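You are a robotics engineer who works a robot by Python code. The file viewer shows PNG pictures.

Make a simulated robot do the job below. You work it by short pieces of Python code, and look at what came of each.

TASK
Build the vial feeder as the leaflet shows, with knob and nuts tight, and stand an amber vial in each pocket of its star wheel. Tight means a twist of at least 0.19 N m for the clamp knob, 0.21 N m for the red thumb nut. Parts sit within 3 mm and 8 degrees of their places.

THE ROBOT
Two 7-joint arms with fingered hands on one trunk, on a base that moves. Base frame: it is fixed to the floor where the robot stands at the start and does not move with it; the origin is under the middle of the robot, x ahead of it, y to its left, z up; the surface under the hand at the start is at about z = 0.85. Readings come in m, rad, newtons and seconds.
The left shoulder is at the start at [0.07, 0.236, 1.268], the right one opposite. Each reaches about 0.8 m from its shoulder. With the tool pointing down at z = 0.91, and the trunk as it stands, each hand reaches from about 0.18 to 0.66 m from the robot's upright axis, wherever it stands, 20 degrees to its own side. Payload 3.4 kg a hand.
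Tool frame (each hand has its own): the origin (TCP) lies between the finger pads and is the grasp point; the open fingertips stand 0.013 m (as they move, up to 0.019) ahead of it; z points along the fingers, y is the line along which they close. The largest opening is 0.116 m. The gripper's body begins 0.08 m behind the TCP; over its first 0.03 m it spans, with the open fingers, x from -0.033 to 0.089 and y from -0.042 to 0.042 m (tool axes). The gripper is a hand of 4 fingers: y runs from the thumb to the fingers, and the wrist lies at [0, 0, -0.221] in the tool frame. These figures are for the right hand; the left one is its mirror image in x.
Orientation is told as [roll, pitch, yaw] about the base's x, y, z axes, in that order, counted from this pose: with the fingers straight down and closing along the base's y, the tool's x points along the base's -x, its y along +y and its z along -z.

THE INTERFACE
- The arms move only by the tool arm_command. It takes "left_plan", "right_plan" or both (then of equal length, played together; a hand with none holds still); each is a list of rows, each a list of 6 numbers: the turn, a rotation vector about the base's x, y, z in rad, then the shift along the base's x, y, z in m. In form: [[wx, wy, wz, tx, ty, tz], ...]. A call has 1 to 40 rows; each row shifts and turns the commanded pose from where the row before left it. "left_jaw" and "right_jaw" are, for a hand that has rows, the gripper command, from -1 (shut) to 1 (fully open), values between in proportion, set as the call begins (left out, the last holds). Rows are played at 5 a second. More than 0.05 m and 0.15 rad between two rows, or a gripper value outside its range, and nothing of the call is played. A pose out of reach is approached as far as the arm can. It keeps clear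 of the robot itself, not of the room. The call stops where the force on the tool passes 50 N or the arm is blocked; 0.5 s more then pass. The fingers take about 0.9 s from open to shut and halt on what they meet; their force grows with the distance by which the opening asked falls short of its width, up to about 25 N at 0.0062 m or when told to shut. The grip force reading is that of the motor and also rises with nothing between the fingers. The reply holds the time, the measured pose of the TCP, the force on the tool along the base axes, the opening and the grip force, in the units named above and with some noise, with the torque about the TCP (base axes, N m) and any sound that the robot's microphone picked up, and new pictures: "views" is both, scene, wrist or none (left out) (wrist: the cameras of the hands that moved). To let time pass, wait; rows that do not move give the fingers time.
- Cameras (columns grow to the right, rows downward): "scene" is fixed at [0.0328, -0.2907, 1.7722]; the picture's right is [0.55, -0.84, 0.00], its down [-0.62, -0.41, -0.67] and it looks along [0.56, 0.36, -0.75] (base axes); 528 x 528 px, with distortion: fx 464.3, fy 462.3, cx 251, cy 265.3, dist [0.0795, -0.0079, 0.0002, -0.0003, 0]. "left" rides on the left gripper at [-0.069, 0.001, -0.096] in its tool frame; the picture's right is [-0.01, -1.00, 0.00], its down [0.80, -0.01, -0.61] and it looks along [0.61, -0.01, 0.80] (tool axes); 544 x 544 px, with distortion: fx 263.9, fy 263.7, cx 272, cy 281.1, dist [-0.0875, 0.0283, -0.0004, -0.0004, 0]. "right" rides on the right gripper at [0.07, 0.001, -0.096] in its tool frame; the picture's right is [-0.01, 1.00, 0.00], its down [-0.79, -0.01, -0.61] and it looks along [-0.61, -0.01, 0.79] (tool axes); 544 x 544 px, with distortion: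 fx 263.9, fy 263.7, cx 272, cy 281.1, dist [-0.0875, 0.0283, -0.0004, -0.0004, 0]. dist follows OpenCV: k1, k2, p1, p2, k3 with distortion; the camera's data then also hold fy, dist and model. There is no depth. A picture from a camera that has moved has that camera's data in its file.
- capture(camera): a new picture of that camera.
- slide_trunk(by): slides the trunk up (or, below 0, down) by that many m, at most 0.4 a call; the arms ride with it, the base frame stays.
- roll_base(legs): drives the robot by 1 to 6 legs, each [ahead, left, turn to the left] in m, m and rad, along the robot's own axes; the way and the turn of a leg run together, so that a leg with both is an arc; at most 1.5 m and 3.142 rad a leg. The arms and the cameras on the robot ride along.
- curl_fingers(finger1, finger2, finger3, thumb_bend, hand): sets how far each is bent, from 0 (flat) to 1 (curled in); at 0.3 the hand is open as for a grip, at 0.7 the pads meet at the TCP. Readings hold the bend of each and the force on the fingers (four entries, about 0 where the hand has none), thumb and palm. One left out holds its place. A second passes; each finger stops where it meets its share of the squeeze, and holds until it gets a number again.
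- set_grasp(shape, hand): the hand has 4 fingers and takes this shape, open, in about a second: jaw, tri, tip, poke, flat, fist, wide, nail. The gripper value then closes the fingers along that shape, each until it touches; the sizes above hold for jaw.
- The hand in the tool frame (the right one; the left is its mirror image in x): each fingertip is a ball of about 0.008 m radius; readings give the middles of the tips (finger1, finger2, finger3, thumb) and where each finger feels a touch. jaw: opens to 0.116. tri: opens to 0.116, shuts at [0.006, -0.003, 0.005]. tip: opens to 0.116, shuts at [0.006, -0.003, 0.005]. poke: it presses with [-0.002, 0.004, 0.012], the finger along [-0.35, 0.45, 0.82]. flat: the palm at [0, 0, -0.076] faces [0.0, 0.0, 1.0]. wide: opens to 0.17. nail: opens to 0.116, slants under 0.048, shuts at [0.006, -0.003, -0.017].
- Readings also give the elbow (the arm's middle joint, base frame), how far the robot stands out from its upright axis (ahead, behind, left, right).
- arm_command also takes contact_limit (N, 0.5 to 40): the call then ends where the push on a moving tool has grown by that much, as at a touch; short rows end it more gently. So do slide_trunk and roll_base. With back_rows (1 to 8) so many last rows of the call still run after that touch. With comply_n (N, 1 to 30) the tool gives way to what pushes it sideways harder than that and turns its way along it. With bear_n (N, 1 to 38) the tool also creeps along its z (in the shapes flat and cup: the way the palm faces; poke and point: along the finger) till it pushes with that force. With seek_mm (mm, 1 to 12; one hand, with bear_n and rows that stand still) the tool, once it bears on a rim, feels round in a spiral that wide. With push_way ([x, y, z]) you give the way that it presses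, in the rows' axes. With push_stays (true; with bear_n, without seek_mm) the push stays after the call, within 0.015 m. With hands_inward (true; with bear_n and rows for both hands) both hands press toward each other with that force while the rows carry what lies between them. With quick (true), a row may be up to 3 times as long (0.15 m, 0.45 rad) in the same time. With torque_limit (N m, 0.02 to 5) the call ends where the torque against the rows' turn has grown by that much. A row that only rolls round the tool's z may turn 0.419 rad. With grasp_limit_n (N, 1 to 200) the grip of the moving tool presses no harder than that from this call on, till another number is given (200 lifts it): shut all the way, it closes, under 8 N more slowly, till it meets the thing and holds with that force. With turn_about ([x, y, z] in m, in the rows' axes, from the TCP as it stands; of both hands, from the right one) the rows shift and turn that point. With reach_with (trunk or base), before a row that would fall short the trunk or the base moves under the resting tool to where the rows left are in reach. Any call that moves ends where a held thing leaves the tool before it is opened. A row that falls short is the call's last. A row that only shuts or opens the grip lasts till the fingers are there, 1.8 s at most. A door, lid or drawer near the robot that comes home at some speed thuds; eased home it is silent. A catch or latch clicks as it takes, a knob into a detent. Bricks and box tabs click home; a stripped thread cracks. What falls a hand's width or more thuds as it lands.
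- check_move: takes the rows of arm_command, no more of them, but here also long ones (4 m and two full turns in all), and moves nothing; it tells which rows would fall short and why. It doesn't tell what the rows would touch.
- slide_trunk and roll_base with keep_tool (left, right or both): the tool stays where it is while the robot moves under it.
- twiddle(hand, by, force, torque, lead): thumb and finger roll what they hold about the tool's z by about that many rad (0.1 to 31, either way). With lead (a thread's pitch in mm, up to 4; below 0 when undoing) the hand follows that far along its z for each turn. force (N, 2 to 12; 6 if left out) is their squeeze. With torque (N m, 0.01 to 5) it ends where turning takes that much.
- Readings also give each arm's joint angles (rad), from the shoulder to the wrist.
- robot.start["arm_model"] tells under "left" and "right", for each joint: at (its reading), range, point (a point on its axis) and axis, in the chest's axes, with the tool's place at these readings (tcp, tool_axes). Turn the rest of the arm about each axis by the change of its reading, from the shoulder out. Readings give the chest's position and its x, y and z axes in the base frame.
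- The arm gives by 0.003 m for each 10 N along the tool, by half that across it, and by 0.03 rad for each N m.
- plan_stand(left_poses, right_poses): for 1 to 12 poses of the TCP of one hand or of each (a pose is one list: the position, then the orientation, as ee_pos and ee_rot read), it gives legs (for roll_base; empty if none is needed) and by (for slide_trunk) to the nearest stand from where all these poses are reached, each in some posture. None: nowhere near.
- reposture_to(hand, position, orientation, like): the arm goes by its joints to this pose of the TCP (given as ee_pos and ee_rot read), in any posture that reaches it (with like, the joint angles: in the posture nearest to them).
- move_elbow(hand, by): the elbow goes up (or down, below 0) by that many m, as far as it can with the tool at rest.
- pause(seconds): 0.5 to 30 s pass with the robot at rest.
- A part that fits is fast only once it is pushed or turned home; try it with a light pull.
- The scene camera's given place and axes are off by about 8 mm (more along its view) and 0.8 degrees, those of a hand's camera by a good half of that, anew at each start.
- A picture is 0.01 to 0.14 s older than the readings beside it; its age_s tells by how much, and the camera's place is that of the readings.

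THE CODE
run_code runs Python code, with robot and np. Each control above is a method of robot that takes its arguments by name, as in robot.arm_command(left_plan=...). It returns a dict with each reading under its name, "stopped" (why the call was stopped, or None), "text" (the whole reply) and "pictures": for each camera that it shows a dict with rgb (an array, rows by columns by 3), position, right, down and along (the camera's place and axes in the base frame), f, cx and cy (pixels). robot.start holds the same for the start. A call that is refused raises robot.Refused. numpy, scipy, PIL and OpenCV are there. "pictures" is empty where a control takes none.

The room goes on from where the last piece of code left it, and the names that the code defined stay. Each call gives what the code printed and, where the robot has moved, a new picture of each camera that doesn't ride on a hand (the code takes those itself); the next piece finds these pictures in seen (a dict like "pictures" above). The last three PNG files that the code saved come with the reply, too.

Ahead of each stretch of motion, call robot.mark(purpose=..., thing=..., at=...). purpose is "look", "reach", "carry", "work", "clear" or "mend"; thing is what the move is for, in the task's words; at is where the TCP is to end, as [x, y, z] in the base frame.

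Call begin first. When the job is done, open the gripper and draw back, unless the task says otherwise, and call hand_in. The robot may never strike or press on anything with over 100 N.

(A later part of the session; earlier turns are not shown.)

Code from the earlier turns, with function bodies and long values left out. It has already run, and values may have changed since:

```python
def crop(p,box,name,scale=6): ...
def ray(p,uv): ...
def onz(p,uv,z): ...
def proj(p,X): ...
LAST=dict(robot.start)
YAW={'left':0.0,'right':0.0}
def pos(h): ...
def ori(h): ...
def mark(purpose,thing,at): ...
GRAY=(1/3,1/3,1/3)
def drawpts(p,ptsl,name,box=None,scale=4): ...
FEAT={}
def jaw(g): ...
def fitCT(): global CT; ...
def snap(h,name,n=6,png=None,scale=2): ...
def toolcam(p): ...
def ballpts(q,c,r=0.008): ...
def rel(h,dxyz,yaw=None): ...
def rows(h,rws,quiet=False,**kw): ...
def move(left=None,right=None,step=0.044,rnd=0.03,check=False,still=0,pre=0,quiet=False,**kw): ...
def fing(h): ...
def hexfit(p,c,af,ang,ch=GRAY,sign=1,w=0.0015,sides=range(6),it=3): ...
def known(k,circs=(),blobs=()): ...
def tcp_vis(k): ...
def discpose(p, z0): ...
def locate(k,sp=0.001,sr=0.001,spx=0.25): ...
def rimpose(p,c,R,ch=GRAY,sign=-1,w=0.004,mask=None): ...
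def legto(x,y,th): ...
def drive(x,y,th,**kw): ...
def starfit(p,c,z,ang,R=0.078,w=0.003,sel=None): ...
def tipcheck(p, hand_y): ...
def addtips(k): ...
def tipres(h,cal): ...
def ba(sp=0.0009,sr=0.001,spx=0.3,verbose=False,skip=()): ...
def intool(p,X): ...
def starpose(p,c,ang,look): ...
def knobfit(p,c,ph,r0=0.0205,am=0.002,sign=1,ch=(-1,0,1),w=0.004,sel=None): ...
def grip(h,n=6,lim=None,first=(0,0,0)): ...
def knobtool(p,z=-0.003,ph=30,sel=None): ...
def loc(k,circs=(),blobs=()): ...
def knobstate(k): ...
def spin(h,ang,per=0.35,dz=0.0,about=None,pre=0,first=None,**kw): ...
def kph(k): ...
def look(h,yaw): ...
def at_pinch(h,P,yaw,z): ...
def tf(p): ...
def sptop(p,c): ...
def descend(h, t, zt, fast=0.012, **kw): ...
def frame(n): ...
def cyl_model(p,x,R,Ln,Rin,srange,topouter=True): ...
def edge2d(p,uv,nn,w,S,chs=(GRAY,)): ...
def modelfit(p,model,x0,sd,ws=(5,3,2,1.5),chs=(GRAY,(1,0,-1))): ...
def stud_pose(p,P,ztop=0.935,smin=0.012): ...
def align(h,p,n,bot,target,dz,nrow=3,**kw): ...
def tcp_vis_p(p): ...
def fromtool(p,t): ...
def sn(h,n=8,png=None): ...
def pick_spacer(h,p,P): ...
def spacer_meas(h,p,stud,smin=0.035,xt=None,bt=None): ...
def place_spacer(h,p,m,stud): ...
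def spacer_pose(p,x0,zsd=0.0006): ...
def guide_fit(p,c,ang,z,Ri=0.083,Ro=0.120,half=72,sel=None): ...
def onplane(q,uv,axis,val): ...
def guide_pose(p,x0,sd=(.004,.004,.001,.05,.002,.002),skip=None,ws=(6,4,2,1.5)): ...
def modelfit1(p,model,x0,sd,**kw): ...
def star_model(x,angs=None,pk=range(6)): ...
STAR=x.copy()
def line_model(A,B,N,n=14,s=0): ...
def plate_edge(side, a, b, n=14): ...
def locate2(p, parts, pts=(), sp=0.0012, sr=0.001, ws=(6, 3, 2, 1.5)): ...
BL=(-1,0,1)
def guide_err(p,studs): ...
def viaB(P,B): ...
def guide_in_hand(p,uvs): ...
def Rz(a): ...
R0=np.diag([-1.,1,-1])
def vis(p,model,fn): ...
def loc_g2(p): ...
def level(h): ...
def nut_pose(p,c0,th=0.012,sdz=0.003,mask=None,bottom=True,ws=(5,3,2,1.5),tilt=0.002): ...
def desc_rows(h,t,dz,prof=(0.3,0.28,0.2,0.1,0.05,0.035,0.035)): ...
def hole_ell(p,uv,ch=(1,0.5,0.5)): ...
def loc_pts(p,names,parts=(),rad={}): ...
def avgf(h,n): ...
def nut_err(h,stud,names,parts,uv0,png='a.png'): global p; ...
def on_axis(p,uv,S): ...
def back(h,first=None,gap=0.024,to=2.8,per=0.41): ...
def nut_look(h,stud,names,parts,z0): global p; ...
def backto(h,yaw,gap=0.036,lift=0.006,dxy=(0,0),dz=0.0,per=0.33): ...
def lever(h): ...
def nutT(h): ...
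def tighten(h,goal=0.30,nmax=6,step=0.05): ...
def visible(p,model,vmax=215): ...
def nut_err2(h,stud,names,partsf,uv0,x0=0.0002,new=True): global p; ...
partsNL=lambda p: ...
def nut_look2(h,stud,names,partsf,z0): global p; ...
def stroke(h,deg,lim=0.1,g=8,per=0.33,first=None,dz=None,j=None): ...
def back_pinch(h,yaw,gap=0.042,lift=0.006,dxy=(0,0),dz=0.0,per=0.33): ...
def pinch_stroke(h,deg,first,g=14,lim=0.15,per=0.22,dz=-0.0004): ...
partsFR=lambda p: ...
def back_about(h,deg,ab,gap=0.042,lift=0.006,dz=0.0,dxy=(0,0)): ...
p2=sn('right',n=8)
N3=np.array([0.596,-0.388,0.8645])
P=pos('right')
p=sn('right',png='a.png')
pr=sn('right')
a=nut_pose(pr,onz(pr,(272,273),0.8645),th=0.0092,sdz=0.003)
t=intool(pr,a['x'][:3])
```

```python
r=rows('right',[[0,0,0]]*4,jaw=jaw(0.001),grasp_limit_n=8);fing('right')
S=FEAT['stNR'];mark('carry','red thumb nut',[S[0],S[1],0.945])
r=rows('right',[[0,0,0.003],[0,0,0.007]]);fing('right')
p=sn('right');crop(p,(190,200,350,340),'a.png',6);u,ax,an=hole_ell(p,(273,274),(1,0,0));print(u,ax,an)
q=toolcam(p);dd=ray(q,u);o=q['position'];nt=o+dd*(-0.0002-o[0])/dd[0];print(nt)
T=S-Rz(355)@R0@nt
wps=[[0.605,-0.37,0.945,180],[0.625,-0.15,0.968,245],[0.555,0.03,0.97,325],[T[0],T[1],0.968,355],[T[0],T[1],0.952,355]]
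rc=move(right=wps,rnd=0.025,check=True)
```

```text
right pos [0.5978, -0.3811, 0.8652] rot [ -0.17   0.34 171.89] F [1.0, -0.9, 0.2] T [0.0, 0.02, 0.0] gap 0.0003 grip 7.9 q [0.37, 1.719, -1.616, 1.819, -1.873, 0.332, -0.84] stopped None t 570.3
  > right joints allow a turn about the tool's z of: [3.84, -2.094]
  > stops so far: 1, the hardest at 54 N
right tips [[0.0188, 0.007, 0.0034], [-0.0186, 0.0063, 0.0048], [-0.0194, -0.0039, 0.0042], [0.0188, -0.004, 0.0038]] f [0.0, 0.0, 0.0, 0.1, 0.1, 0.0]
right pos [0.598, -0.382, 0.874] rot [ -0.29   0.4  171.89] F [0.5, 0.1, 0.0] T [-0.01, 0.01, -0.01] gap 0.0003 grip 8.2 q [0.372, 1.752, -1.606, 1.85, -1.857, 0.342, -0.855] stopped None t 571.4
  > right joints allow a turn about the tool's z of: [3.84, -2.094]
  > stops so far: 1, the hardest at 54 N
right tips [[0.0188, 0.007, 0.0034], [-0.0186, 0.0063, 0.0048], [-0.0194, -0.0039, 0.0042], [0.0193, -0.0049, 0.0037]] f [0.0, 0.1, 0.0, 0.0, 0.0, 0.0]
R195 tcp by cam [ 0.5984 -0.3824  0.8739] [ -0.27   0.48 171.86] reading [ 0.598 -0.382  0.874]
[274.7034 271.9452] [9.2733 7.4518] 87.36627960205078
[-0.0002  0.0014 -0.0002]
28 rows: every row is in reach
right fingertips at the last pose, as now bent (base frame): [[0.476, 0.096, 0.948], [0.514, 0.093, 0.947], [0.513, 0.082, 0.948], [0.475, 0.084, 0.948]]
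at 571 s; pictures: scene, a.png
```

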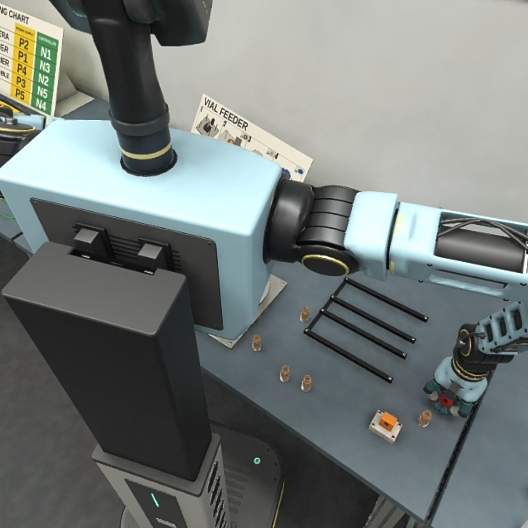

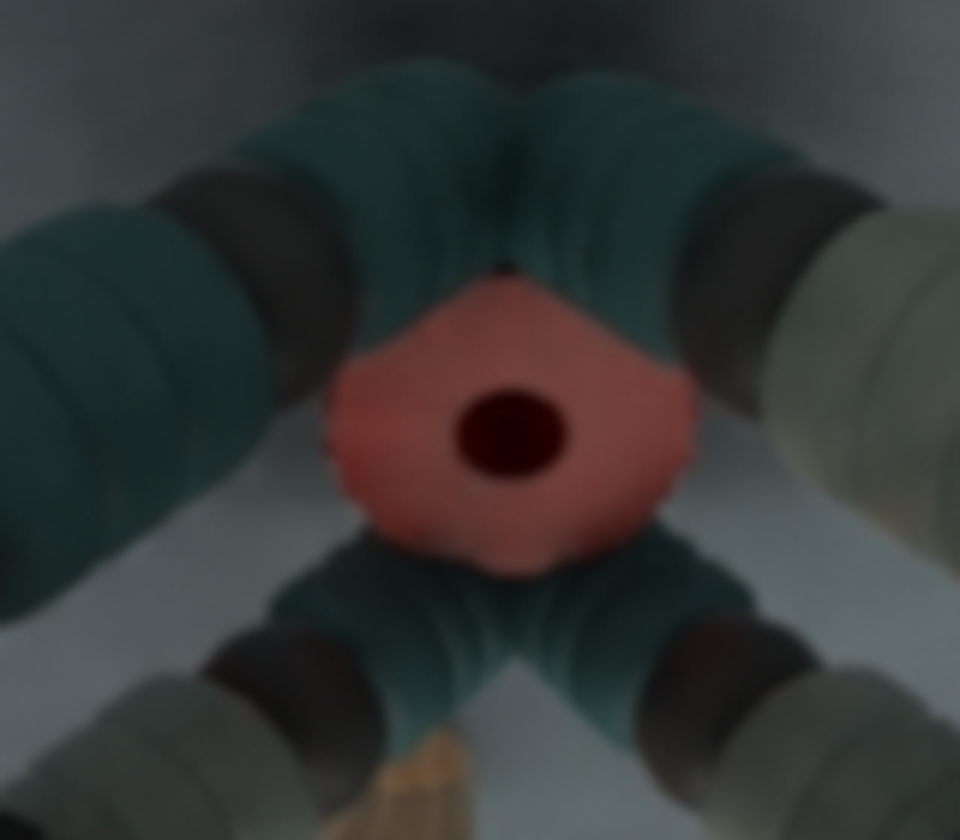

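```python
move(right=wps,rnd=0.025,still=1)
p=sn('right',n=12,png='b.png');fing('right')
partsNR=lambda p:[(visible(p,star_model(STAR,(210,70),pk=[1,2,3]),260),BL)]
drawpts(p,[proj(p,star_model(STAR,(210,70),pk=[1,2,3])[0]),proj(p,[FEAT['scNR'],FEAT['scNL']])],'a.png',scale=2)
```

```text
right pos [0.4955, 0.0875, 0.9506] rot [ 0.11 -0.11 -5.21] F [-0.4, 0.6, -0.4] T [-0.01, -0.02, -0.01] gap 0.0003 grip 8.4 q [0.833, 0.445, -1.782, 2.234, -2.424, 1.599, -2.494] stopped None t 578.3
  > right joints allow a turn about the tool's z of: [5.934, -1.222]
  > stops so far: 1, the hardest at 54 N
R196 tcp by cam [0.4964 0.0882 0.9516] [-0.02 -0.07 -5.18] reading [0.4955 0.0875 0.9506]
right tips [[0.0188, 0.007, 0.0034], [-0.0186, 0.0063, 0.0048], [-0.0194, -0.0039, 0.0042], [0.0187, -0.0044, 0.0043]] f [0.1, 0.0, 0.0, 0.1, 0.0, 0.0]
at 578 s; pictures: scene, b.png, a.png
```

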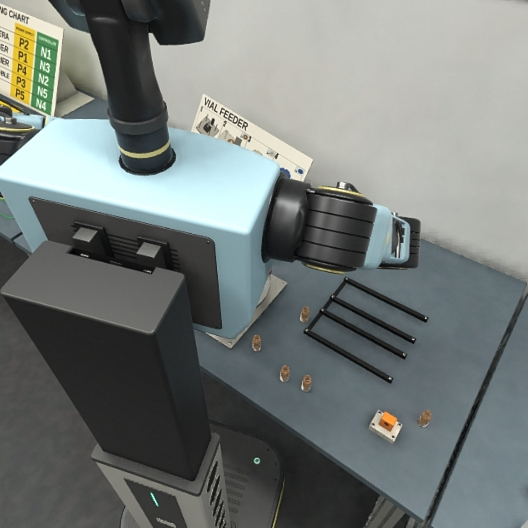

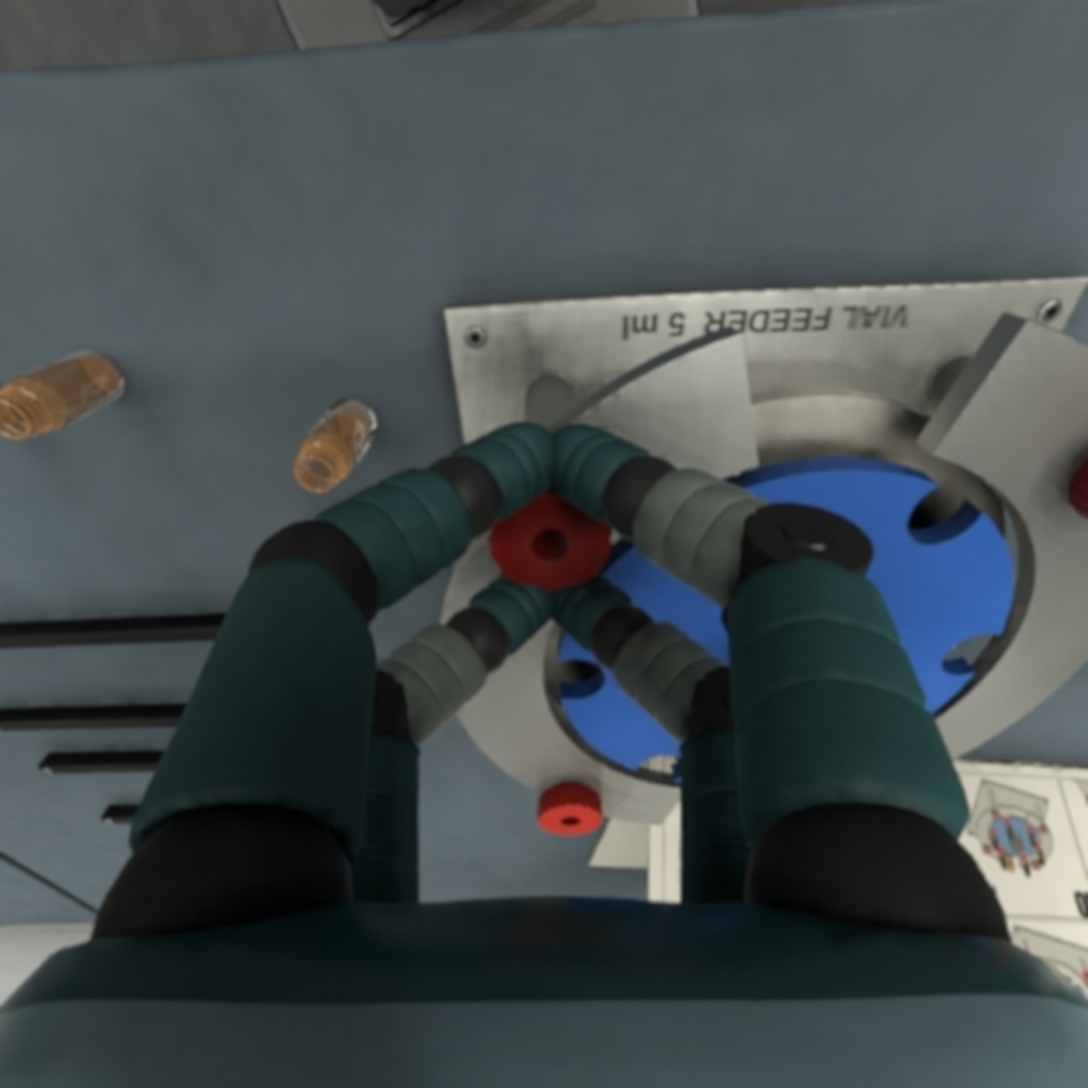

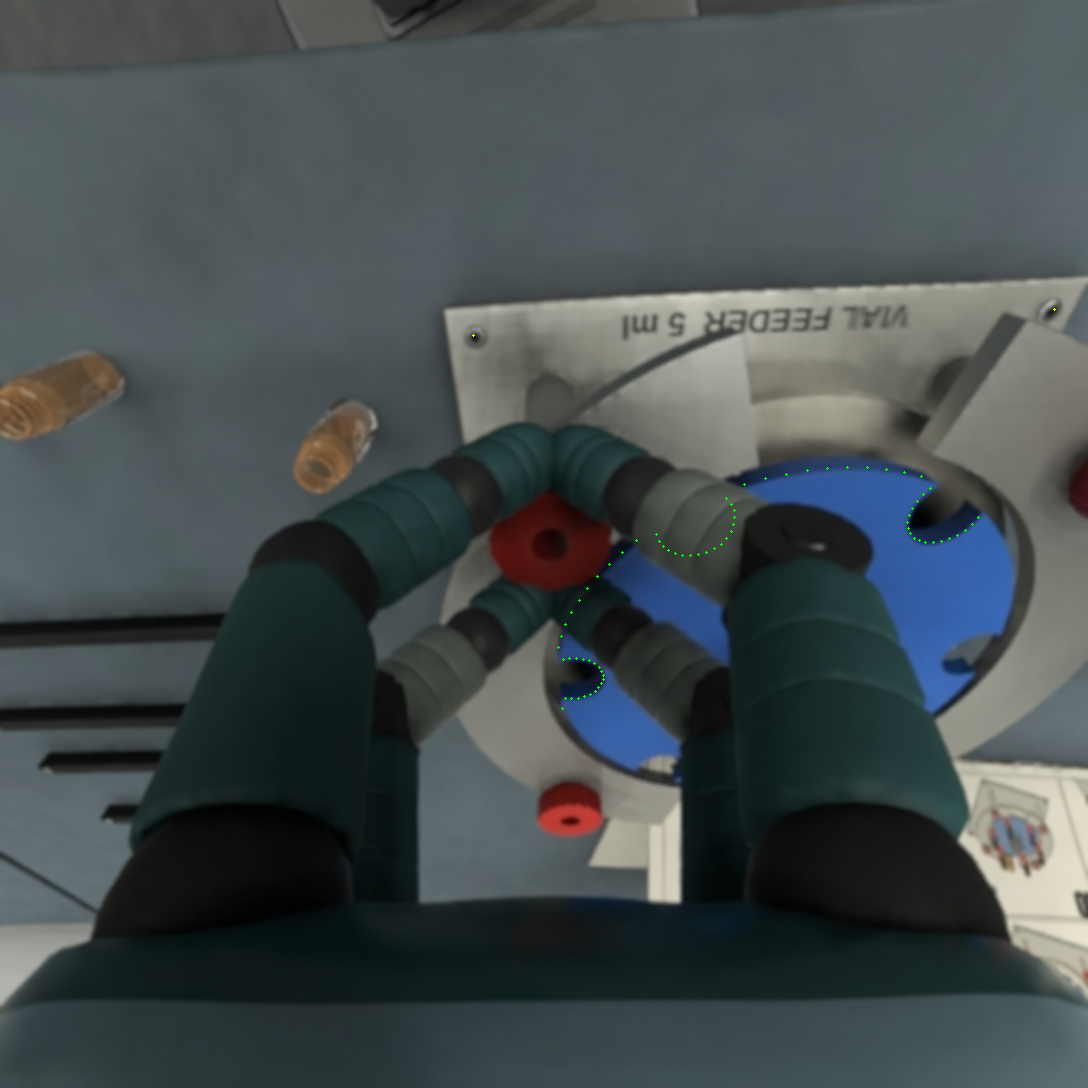

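```python
partsNR=lambda p:[(star_model(STAR,None,pk=[0,1,3]),BL),(plate_edge('N',-0.10,0.09),GRAY),(plate_edge('R',-0.115,-0.06),GRAY)]
e=nut_err2('right','stNR',['scNR','scNL'],partsNR,(275,271.8),x0=-0.0002,new=False)
```

```text
locate2 [-1.07 -0.54  0.35 -0.23 -0.89 -0.9 ] n 78 res 0.19 [ 0.6 -0.3  1.4 -0.3] tcp [0.4954 0.0875 0.952 ]
hole [274.5729 271.9991] [9.147  7.7149] view 32.5 90 [-0.0002  0.0013 -0.0002] err [ 0.0001  0.0009 -0.0174]
at 578 s; pictures: a.png
```

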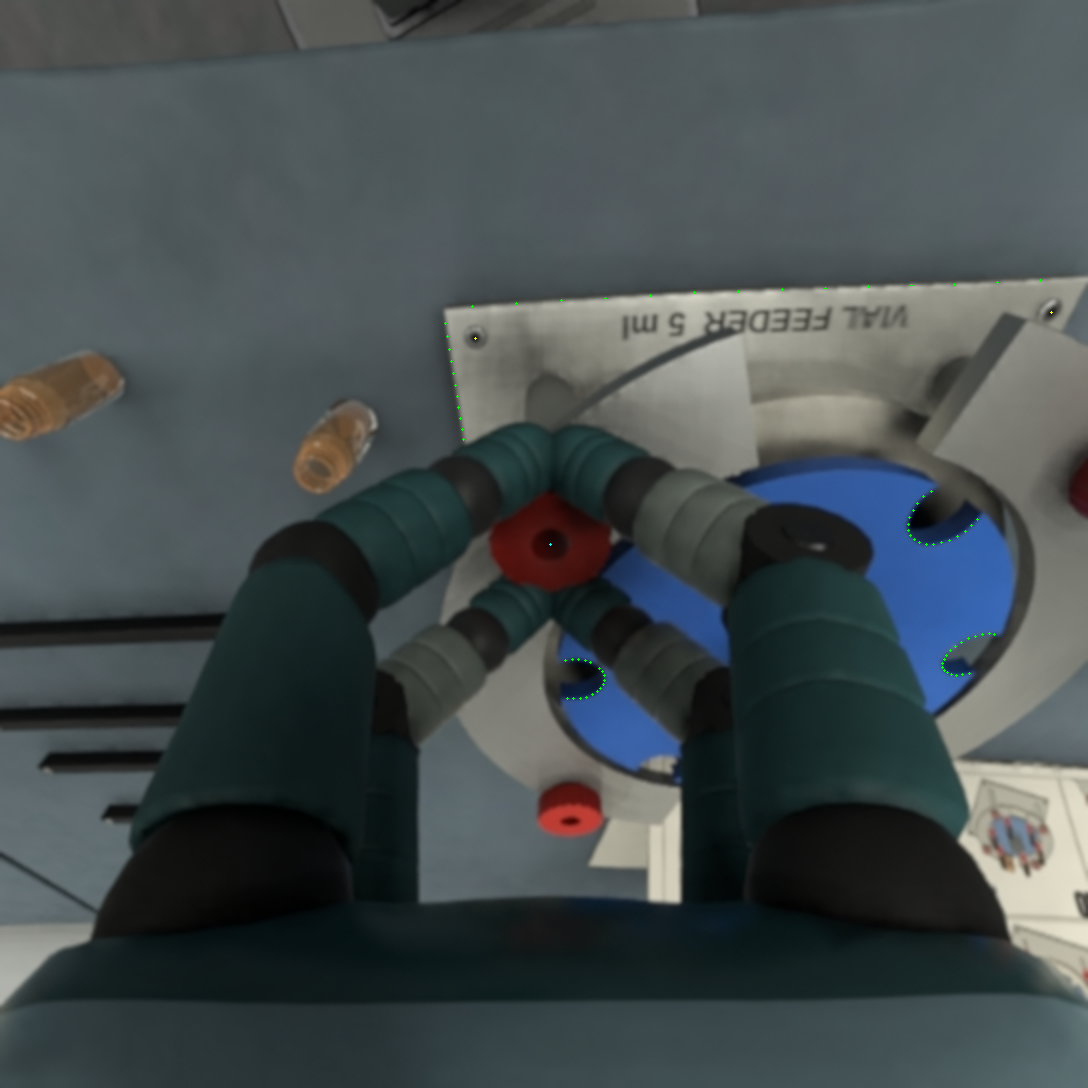

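```python
r=rows('right',[[0.0001,0.0008,-0.0015],[0,0,-0.002],[0,0,-0.002],[0,0,-0.0015]],contact_limit=2)
e=nut_err2('right','stNR',['scNR','scNL'],partsNR,(275,272.5),x0=-0.0002);fing('right');crop(p,(236,233,316,313),'a.png',8)
```

```text
right pos [0.4964, 0.088, 0.9453] rot [ 0.11 -0.11 -5.27] F [1.3, 0.6, -0.1] T [0.04, -0.07, -0.03] gap 0.0003 grip 7.8 q [0.827, 0.443, -1.792, 2.218, -2.433, 1.587, -2.496] stopped stopped in row 4 (right hand): the force on the tool changed by as much as was asked; the commanded pose now lies on the row's line, as far along as the tool got t 579.7
  > right joints allow a turn about the tool's z of: [5.934, -1.222]
  > stops so far: 1, the hardest at 54 N
  > stopped in row 4 (right hand): the force on the tool changed by as much as was asked; the commanded pose now lies on the row's line, as far along as the tool got
R197 tcp by cam [0.4962 0.0872 0.9454] [ 0.   -0.1  -5.31] reading [0.4964 0.088  0.9453]
locate2 [ 0.15  0.29  0.22 -0.89 -0.87 -0.03] n 79 res 0.19 [ 0.5 -0.3  1.3 -0.2] tcp [0.4964 0.0874 0.9457]
hole [276.2084 270.8345] [8.8753 7.8718] view 27.5 87 [-0.0002  0.0021  0.0007] err [-0.001   0.0003 -0.0101]
right tips [[0.0188, 0.007, 0.0034], [-0.0188, 0.0048, 0.0042], [-0.0188, -0.002, 0.0032], [0.0187, -0.0044, 0.0043]] f [0.0, 6.1, 5.8, 0.1, 0.0, 0.0]
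at 580 s; pictures: scene, a.png
```

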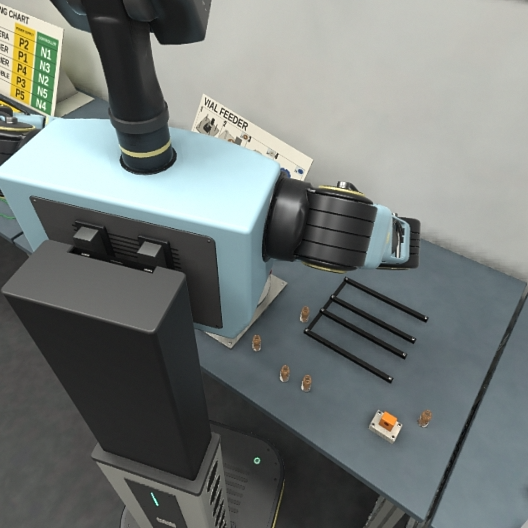

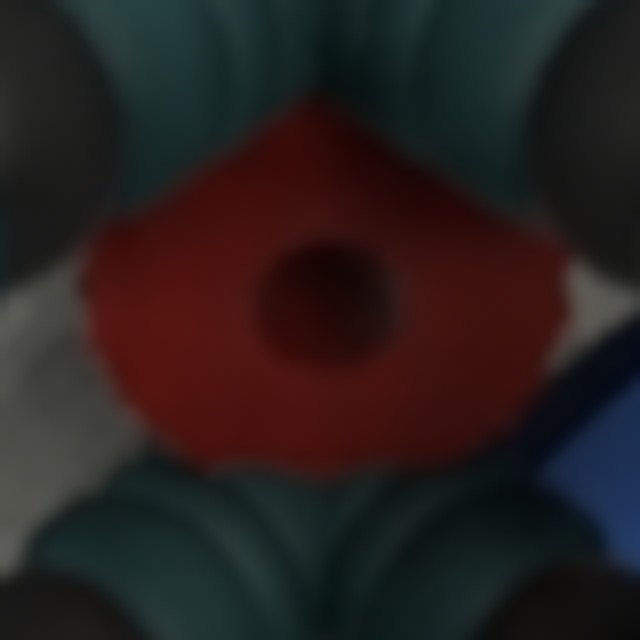

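```python
mark('work','red thumb nut',[S[0],S[1],0.941])
t0,R_=tcp_vis_p(p);ab=np.r_[(S-t0)[:2],0]*0.85;print(ab)
print(robot.check_move(right_plan=[[0,0,-0.14,0,0,0]]*39)['text'])
r=spin('right',-np.radians(315),per=0.33,about=ab,pre=2,bear_n=2.5,torque_limit=0.12)
fing('right');print(LAST['right_elbow'])
p=sn('right',n=12,png='a.png');crop(p,(236,233,316,313),'b.png',8)
```

```text
[-0.0005  0.002   0.    ]
every row is in reach
right fingertips at the last pose, as now bent (base frame): [[0.476, 0.081, 0.944], [0.505, 0.105, 0.944], [0.51, 0.1, 0.945], [0.483, 0.072, 0.943]]
right pos [0.4975, 0.089, 0.9427] rot [-0.11 -0.34 39.94] F [3.3, 1.7, 0.4] T [0.02, -0.01, 0.02] gap 0.0003 grip 8.2 q [0.134, 0.403, -1.239, 2.206, -2.883, 1.852, 2.482] stopped None t 584.4
  > right joints allow a turn about the tool's z of: [0.524, -6.283]
  > stops so far: 1, the hardest at 54 N
  turned -314.8
right tips [[0.0194, 0.0039, 0.0033], [-0.0185, 0.0039, 0.0043], [-0.0188, -0.002, 0.0032], [0.019, -0.0024, 0.003]] f [11.5, 10.4, 10.9, 0.0, 7.1, 0.0]
[0.4955, -0.2125, 1.1065]
R198 tcp by cam [0.497  0.0893 0.9423] [-0.16 -0.17 39.93] reading [0.4975 0.089  0.9427]
at 584 s; pictures: scene, a.png, b.png
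```

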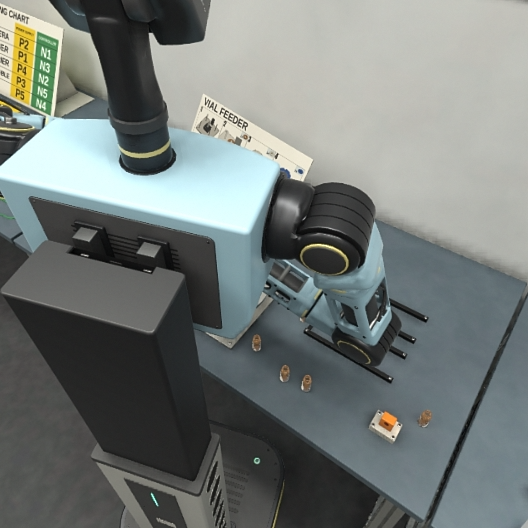

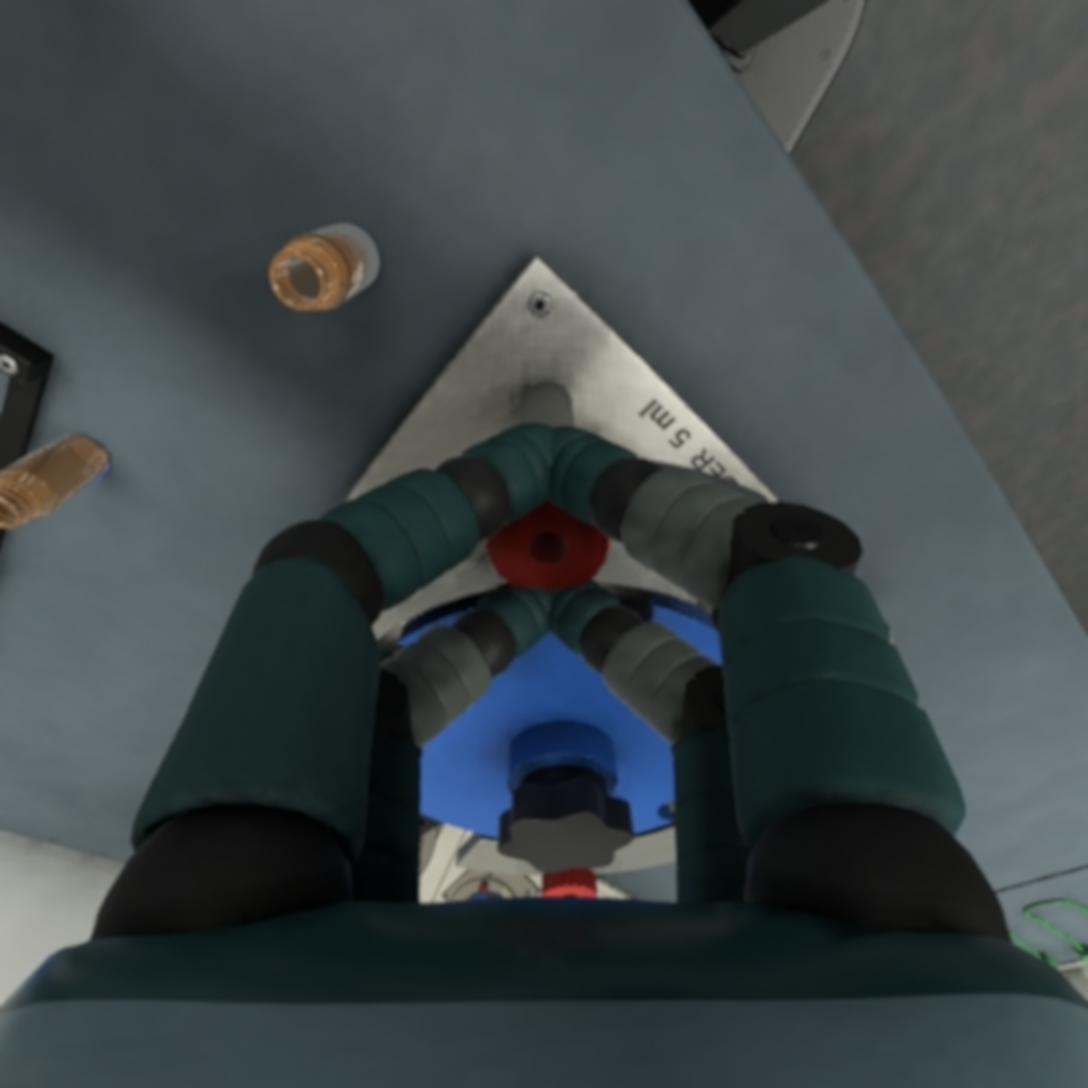

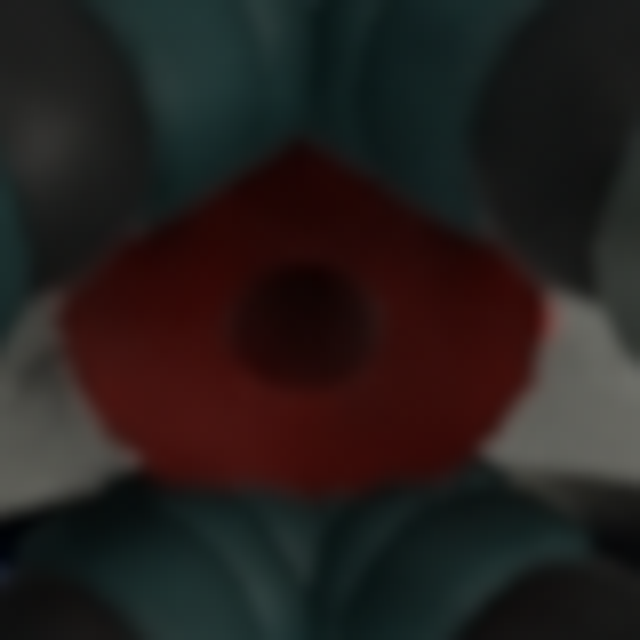

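```python
Y0=372
backto('right',Y0,dz=0.0018,dxy=(-0.0006,0.0005))
partsNR=lambda p:[(star_model(STAR,None,pk=[0,1,3]),BL),(plate_edge('N',-0.10,0.05),GRAY),(plate_edge('R',-0.115,-0.06),GRAY)]
t=nut_look2('right','stNR',['scNR'],partsNR,0.945)
```

```text
right pos [0.4953, 0.0899, 0.9429] rot [ 0.   -0.06 11.86] F [-0.4, -0.3, 0.1] T [0.01, -0.01, 0.04] gap 0.038 grip 0.1 q [1.574, 0.028, -2.328, 2.208, -2.086, 0.984, -2.306] stopped None t 590.3
  > right joints allow a turn about the tool's z of: [6.283, -0.873]
  > stops so far: 1, the hardest at 54 N
R199 tcp by cam [0.4971 0.0896 0.9438] [-0.03 -0.04 11.85] reading [0.4953 0.0899 0.9429]
locate2 [-0.81  1.39  0.05 -8.92 -0.3  -1.44] n 44 res 0.17 [ 0.4 -0.2] tcp [0.4964 0.09   0.9437]
[ 0.4965  0.0905  0.9438  0.009  -0.0462  0.0516] e 0.15 tool [-0.0002  0.0004 -0.0001] on axis [0.4957 0.0903 0.9449]
at 590 s; pictures: scene, a.png, b.png
```

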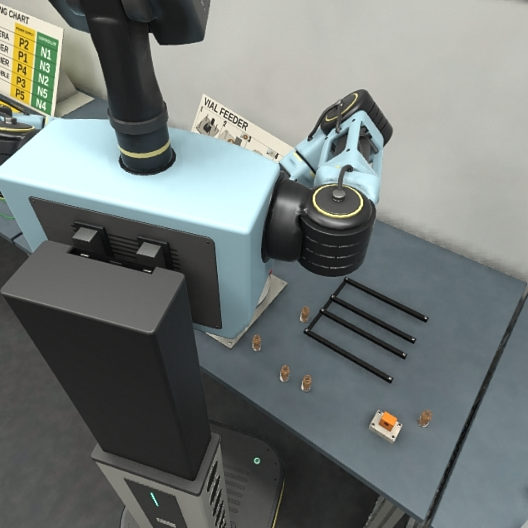

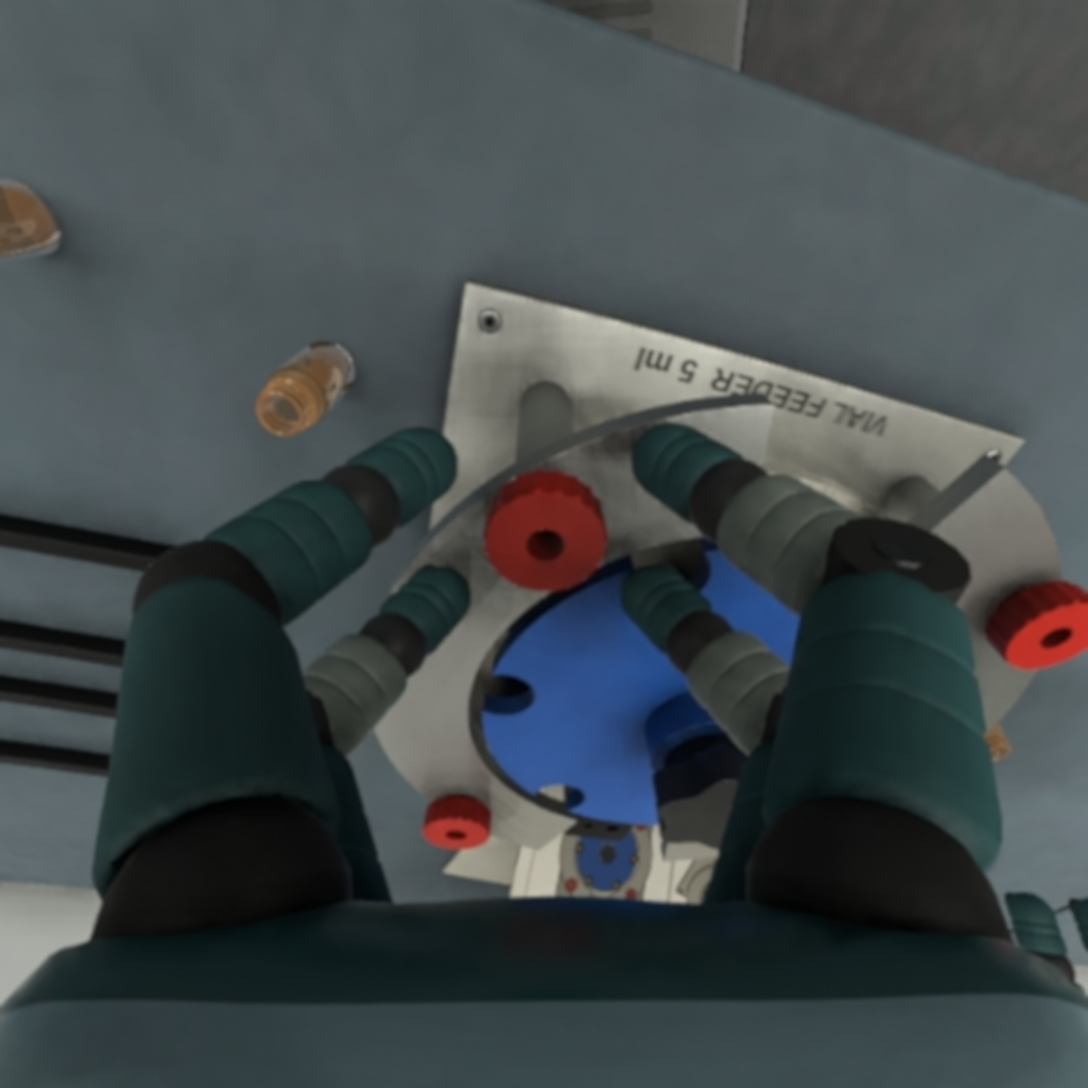

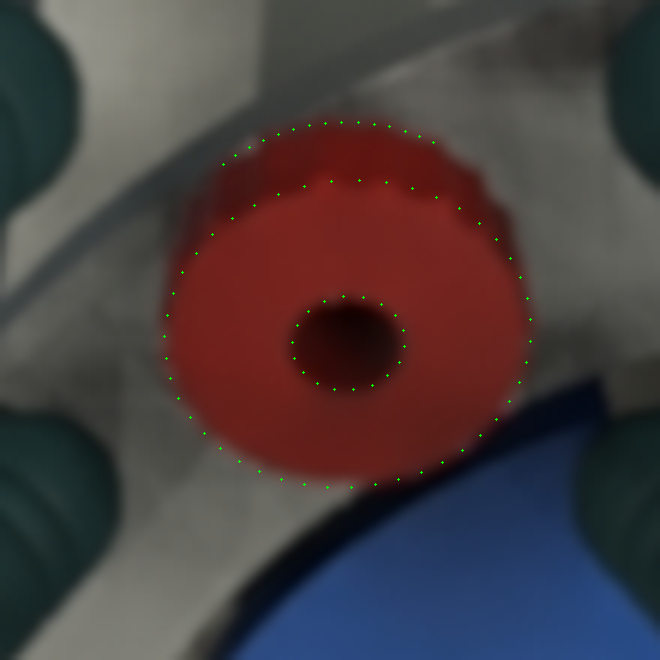

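```python
stroke('right',320,first=[-0.0003,0.0002,0.0005],dz=-0.0008)
backto('right',Y0,dz=0.0008)
partsNR=lambda p:[(star_model(STAR,None,pk=[3]),BL),(plate_edge('N',-0.10,0.09),GRAY),(plate_edge('R',-0.115,-0.06),GRAY)]
t=nut_look2('right','stNR',['scNR'],partsNR,0.944)
```

```text
right pos [0.4947, 0.0911, 0.9425] rot [ 0.11  0.06 52.25] F [2.2, 1.5, -0.2] T [0.02, 0.01, 0.0] gap 0.0005 grip 8.0 q [0.529, 0.463, -1.553, 2.203, -2.599, 1.723, 2.581] stopped None t 596.4
  > right joints allow a turn about the tool's z of: [0.698, -6.283]
  > stops so far: 1, the hardest at 54 N
  turned -319.6
right tips [[0.0185, 0.0025, 0.0044], [-0.0191, 0.0059, 0.0041], [-0.0199, -0.0079, 0.003], [0.0192, -0.0063, 0.0031]] f [0.1, 6.4, 8.3, 0.0, 0.0, 0.1]
right pos [0.4942, 0.0904, 0.9455] rot [ 0.17  0.06 11.75] F [-0.3, 0.7, -0.1] T [0.02, -0.03, -0.05] gap 0.0363 grip 0.1 q [1.686, -0.086, -2.393, 2.21, -2.056, 0.853, -2.21] stopped None t 602.0
  > right joints allow a turn about the tool's z of: [6.283, -0.873]
  > stops so far: 1, the hardest at 54 N
R200 tcp by cam [0.4952 0.0879 0.945 ] [ 0.14  0.02 11.73] reading [0.4942 0.0904 0.9455]
locate2 [  0.16   3.92   0.57 -13.34  -0.38  -5.56] n 44 res 0.13 [ 0.4 -0.1] tcp [0.4955 0.0902 0.9454]
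[ 0.4966  0.0908  0.9427  0.0088 -0.0212  0.0346] e 0.13 tool [-0.0012  0.0004  0.0027] on axis [0.4957 0.0906 0.9441]
at 602 s; pictures: scene, a.png, b.png
```

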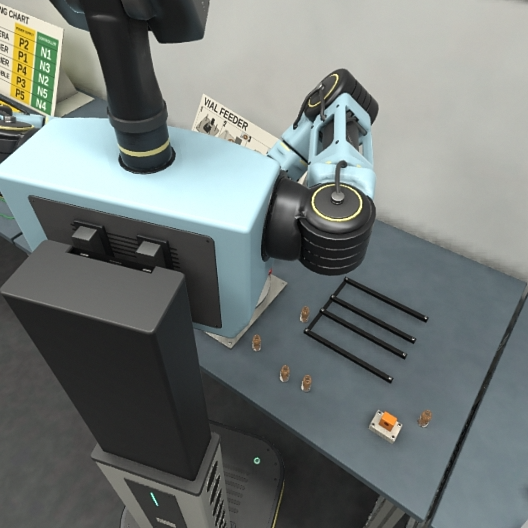

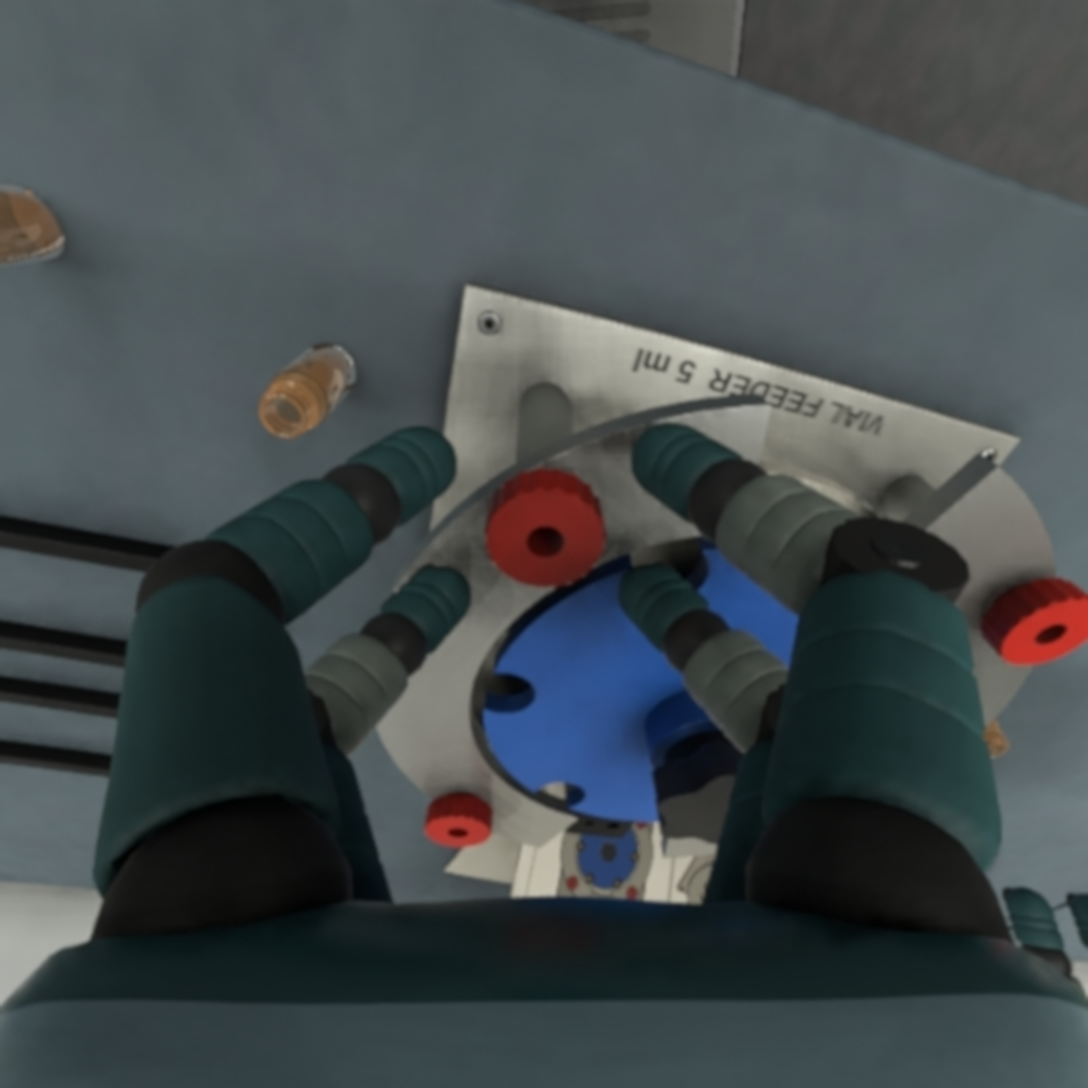

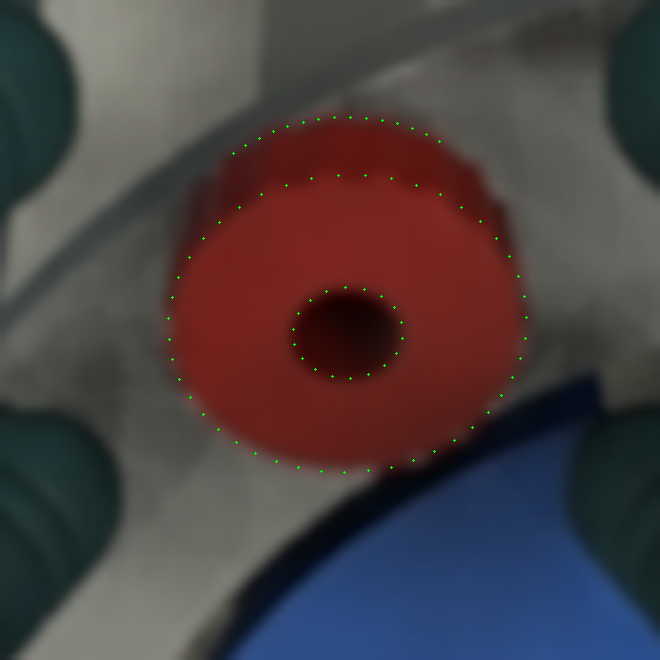

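```python
stroke('right',325,first=[0.0004,0.0001,-0.0016],dz=-0.0009)
backto('right',Y0,dz=0.0004)
partsNR=lambda p:[(star_model(STAR,None,pk=[3]),BL),(plate_edge('N',-0.10,0.09),GRAY)]
t=nut_look2('right','stNR',['scNR'],partsNR,0.943)
z=tcp_vis_p(p)[0][2];d=np.r_[(S-tcp_vis_p(p)[0])[:2],0];print(d,z)
assert np.linalg.norm(d)<0.003 and z>0.941
stroke('right',325,first=[0.6*d[0],0.6*d[1],0.9428-z],dz=-0.0007)
back_pinch('right',Y0,dz=0.0005)
p=sn('right',n=12,png='a.png');E,U=loc_pts(p,['scNR'],partsNR(p))
a=nut_pose(p,np.r_[S[:2],0.9415],th=0.0088,sdz=0.001,tilt=0.02);t=intool(p,a['x'][:3]);print(a['x'],a['e'],t,intool(p,np.r_[S[:2],0.9415]));drawpts(p,[a['M']],'b.png',box=(212,170,332,290),scale=6);fing('right')
```

```text
right pos [0.496, 0.09, 0.9428] rot [ 0.11 -0.46 46.75] F [2.1, 0.5, -0.3] T [-0.02, 0.0, 0.03] gap 0.0007 grip 8.0 q [0.471, 0.464, -1.51, 2.208, -2.641, 1.742, 2.635] stopped None t 606.8
  > right joints allow a turn about the tool's z of: [0.524, -6.283]
  > stops so far: 1, the hardest at 54 N
  turned -325.0
right tips [[0.0191, 0.005, 0.0033], [-0.0186, 0.0059, 0.0041], [-0.0195, -0.006, 0.0026], [0.0185, -0.0055, 0.0037]] f [8.9, 7.3, 8.8, 0.0, 0.1, 0.1]
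right pos [0.4952, 0.0904, 0.9453] rot [ 0.29 -0.11 12.26] F [0.2, -0.1, 0.4] T [0.03, 0.03, 0.05] gap 0.0363 grip 0.1 q [1.689, -0.084, -2.391, 2.208, -2.053, 0.852, -2.22] stopped None t 612.4
  > right joints allow a turn about the tool's z of: [6.283, -0.873]
  > stops so far: 1, the hardest at 54 N
R201 tcp by cam [0.4959 0.0886 0.9452] [ 0.11 -0.07 12.19] reading [0.4952 0.0904 0.9453]
locate2 [ 0.45  2.3  -0.52 -0.51 -0.44 -4.45] n 32 res 0.16 [-0.3 -0.3] tcp [0.4964 0.0906 0.9447]
[ 0.4965  0.0903  0.9416  0.0087 -0.046   0.0263] e 0.15 tool [-0.     -0.0003  0.0031] on axis [0.4957 0.0902 0.9428]
[-0.0006 -0.0008  0.    ] 0.9447230486087109
right pos [0.4943, 0.0894, 0.9414] rot [-0.34  0.23 46.7 ] F [1.8, 2.2, 0.5] T [0.03, 0.01, 0.03] gap 0.0 grip 8.2 q [0.532, 0.461, -1.56, 2.196, -2.601, 1.719, 2.679] stopped None t 617.3
  > right joints allow a turn about the tool's z of: [0.524, -6.283]
  > stops so far: 1, the hardest at 54 N
  turned -325.6
right tips [[0.0193, 0.0045, 0.0045], [-0.0182, 0.0046, 0.0027], [-0.0192, -0.0049, 0.0034], [0.0194, -0.0034, 0.0033]] f [0.1, 7.2, 7.3, 0.0, 0.0, 0.0]
right pos [0.5123, 0.0941, 0.9434] rot [ 0.11 -0.23 12.55] F [-0.5, 0.1, -0.1] T [0.01, -0.02, 0.02] gap 0.042 grip 0.0 q [1.728, -0.091, -2.421, 2.175, -2.016, 0.789, -2.269] stopped None t 623.0
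  > right joints allow a turn about the tool's z of: [6.283, -0.873]
  > stops so far: 1, the hardest at 54 N
R202 tcp by cam [0.5137 0.0931 0.942 ] [ 0.11 -0.26 12.56] reading [0.5123 0.0941 0.9434]
locate2 [-0.58  0.17  0.95 -0.68 -0.32 -2.84] n 32 res 0.15 [-0.2  0. ] tcp [0.5132 0.093  0.9429]
[ 0.4959  0.0898  0.9415  0.0082  0.0063 -0.0046] 0.1446821750779936 [0.0175 0.0006 0.0013] [0.0176 0.0006 0.0013]
right tips [[0.0186, 0.0286, 0.0052], [-0.0187, 0.0293, 0.0048], [-0.0195, -0.0288, 0.0049], [0.0182, -0.0285, 0.0059]] f [0.0, 0.0, 0.1, 0.0, 0.0, 0.0]
at 623 s; pictures: scene, a.png, b.png
```

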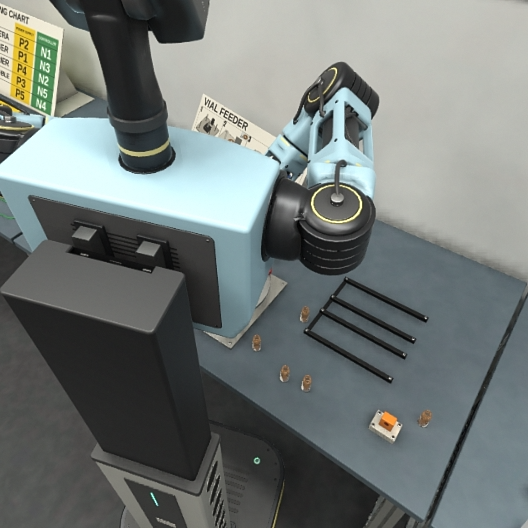

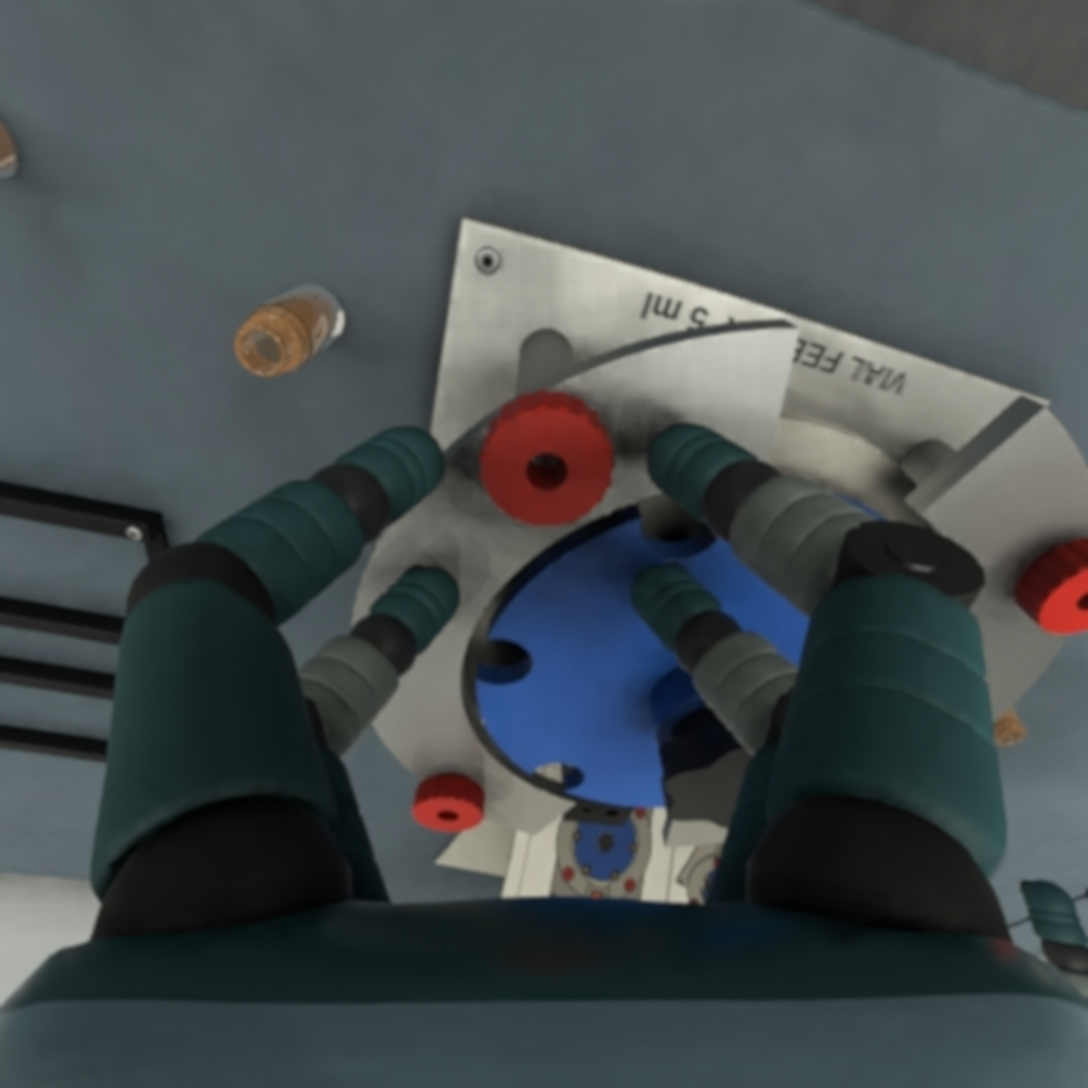

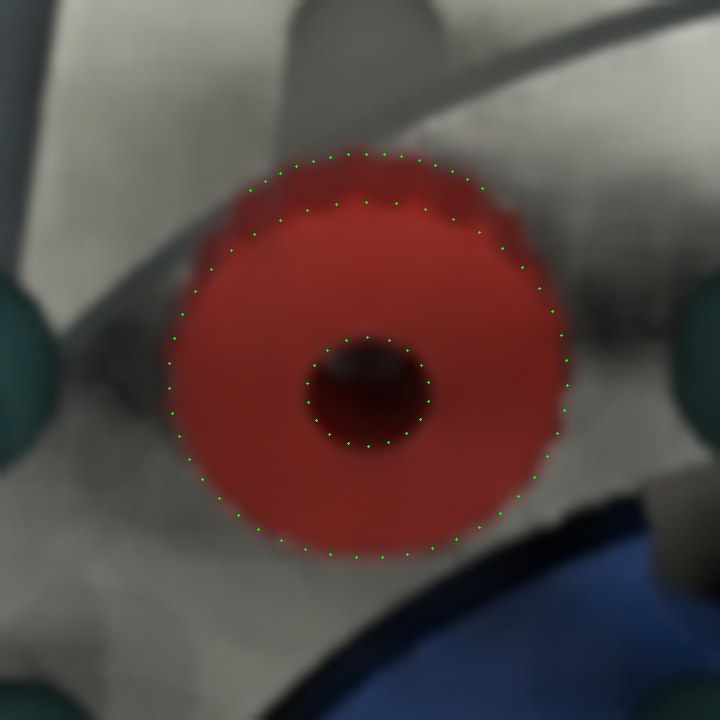

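```python
d=ori('right')@np.array([-0.0008,0.0004,0])
r=pinch_stroke('right',279,[d[0],d[1],-0.0005],per=0.148,dz=-0.0002)
p1=sn('right',n=8);crop(p1,(212,170,332,290),'a.png',6)
```

```text
right pos [0.4943, 0.1093, 0.9421] rot [ 0.23 -0.23 93.28] F [1.6, 0.8, -0.2] T [0.07, -0.02, 0.09] gap 0.0154 grip 13.8 q [0.667, 0.393, -1.653, 2.145, -2.505, 1.667, 1.958] stopped None t 631.7
  > right joints allow a turn about the tool's z of: [1.396, -5.76]
  > stops so far: 1, the hardest at 54 N
  turned -279.3
right tips [[0.0185, 0.0178, 0.0036], [-0.0181, 0.0053, 0.0035], [-0.0191, -0.0049, 0.0035], [0.0186, -0.0191, 0.0042]] f [12.6, 0.0, 0.0, 0.0, 14.6, 0.0]
Tnut 0.059
R203 tcp by cam [0.4954 0.1079 0.9415] [ 0.23 -0.13 93.2 ] reading [0.4943 0.1093 0.9421]
at 632 s; pictures: scene, a.png
```

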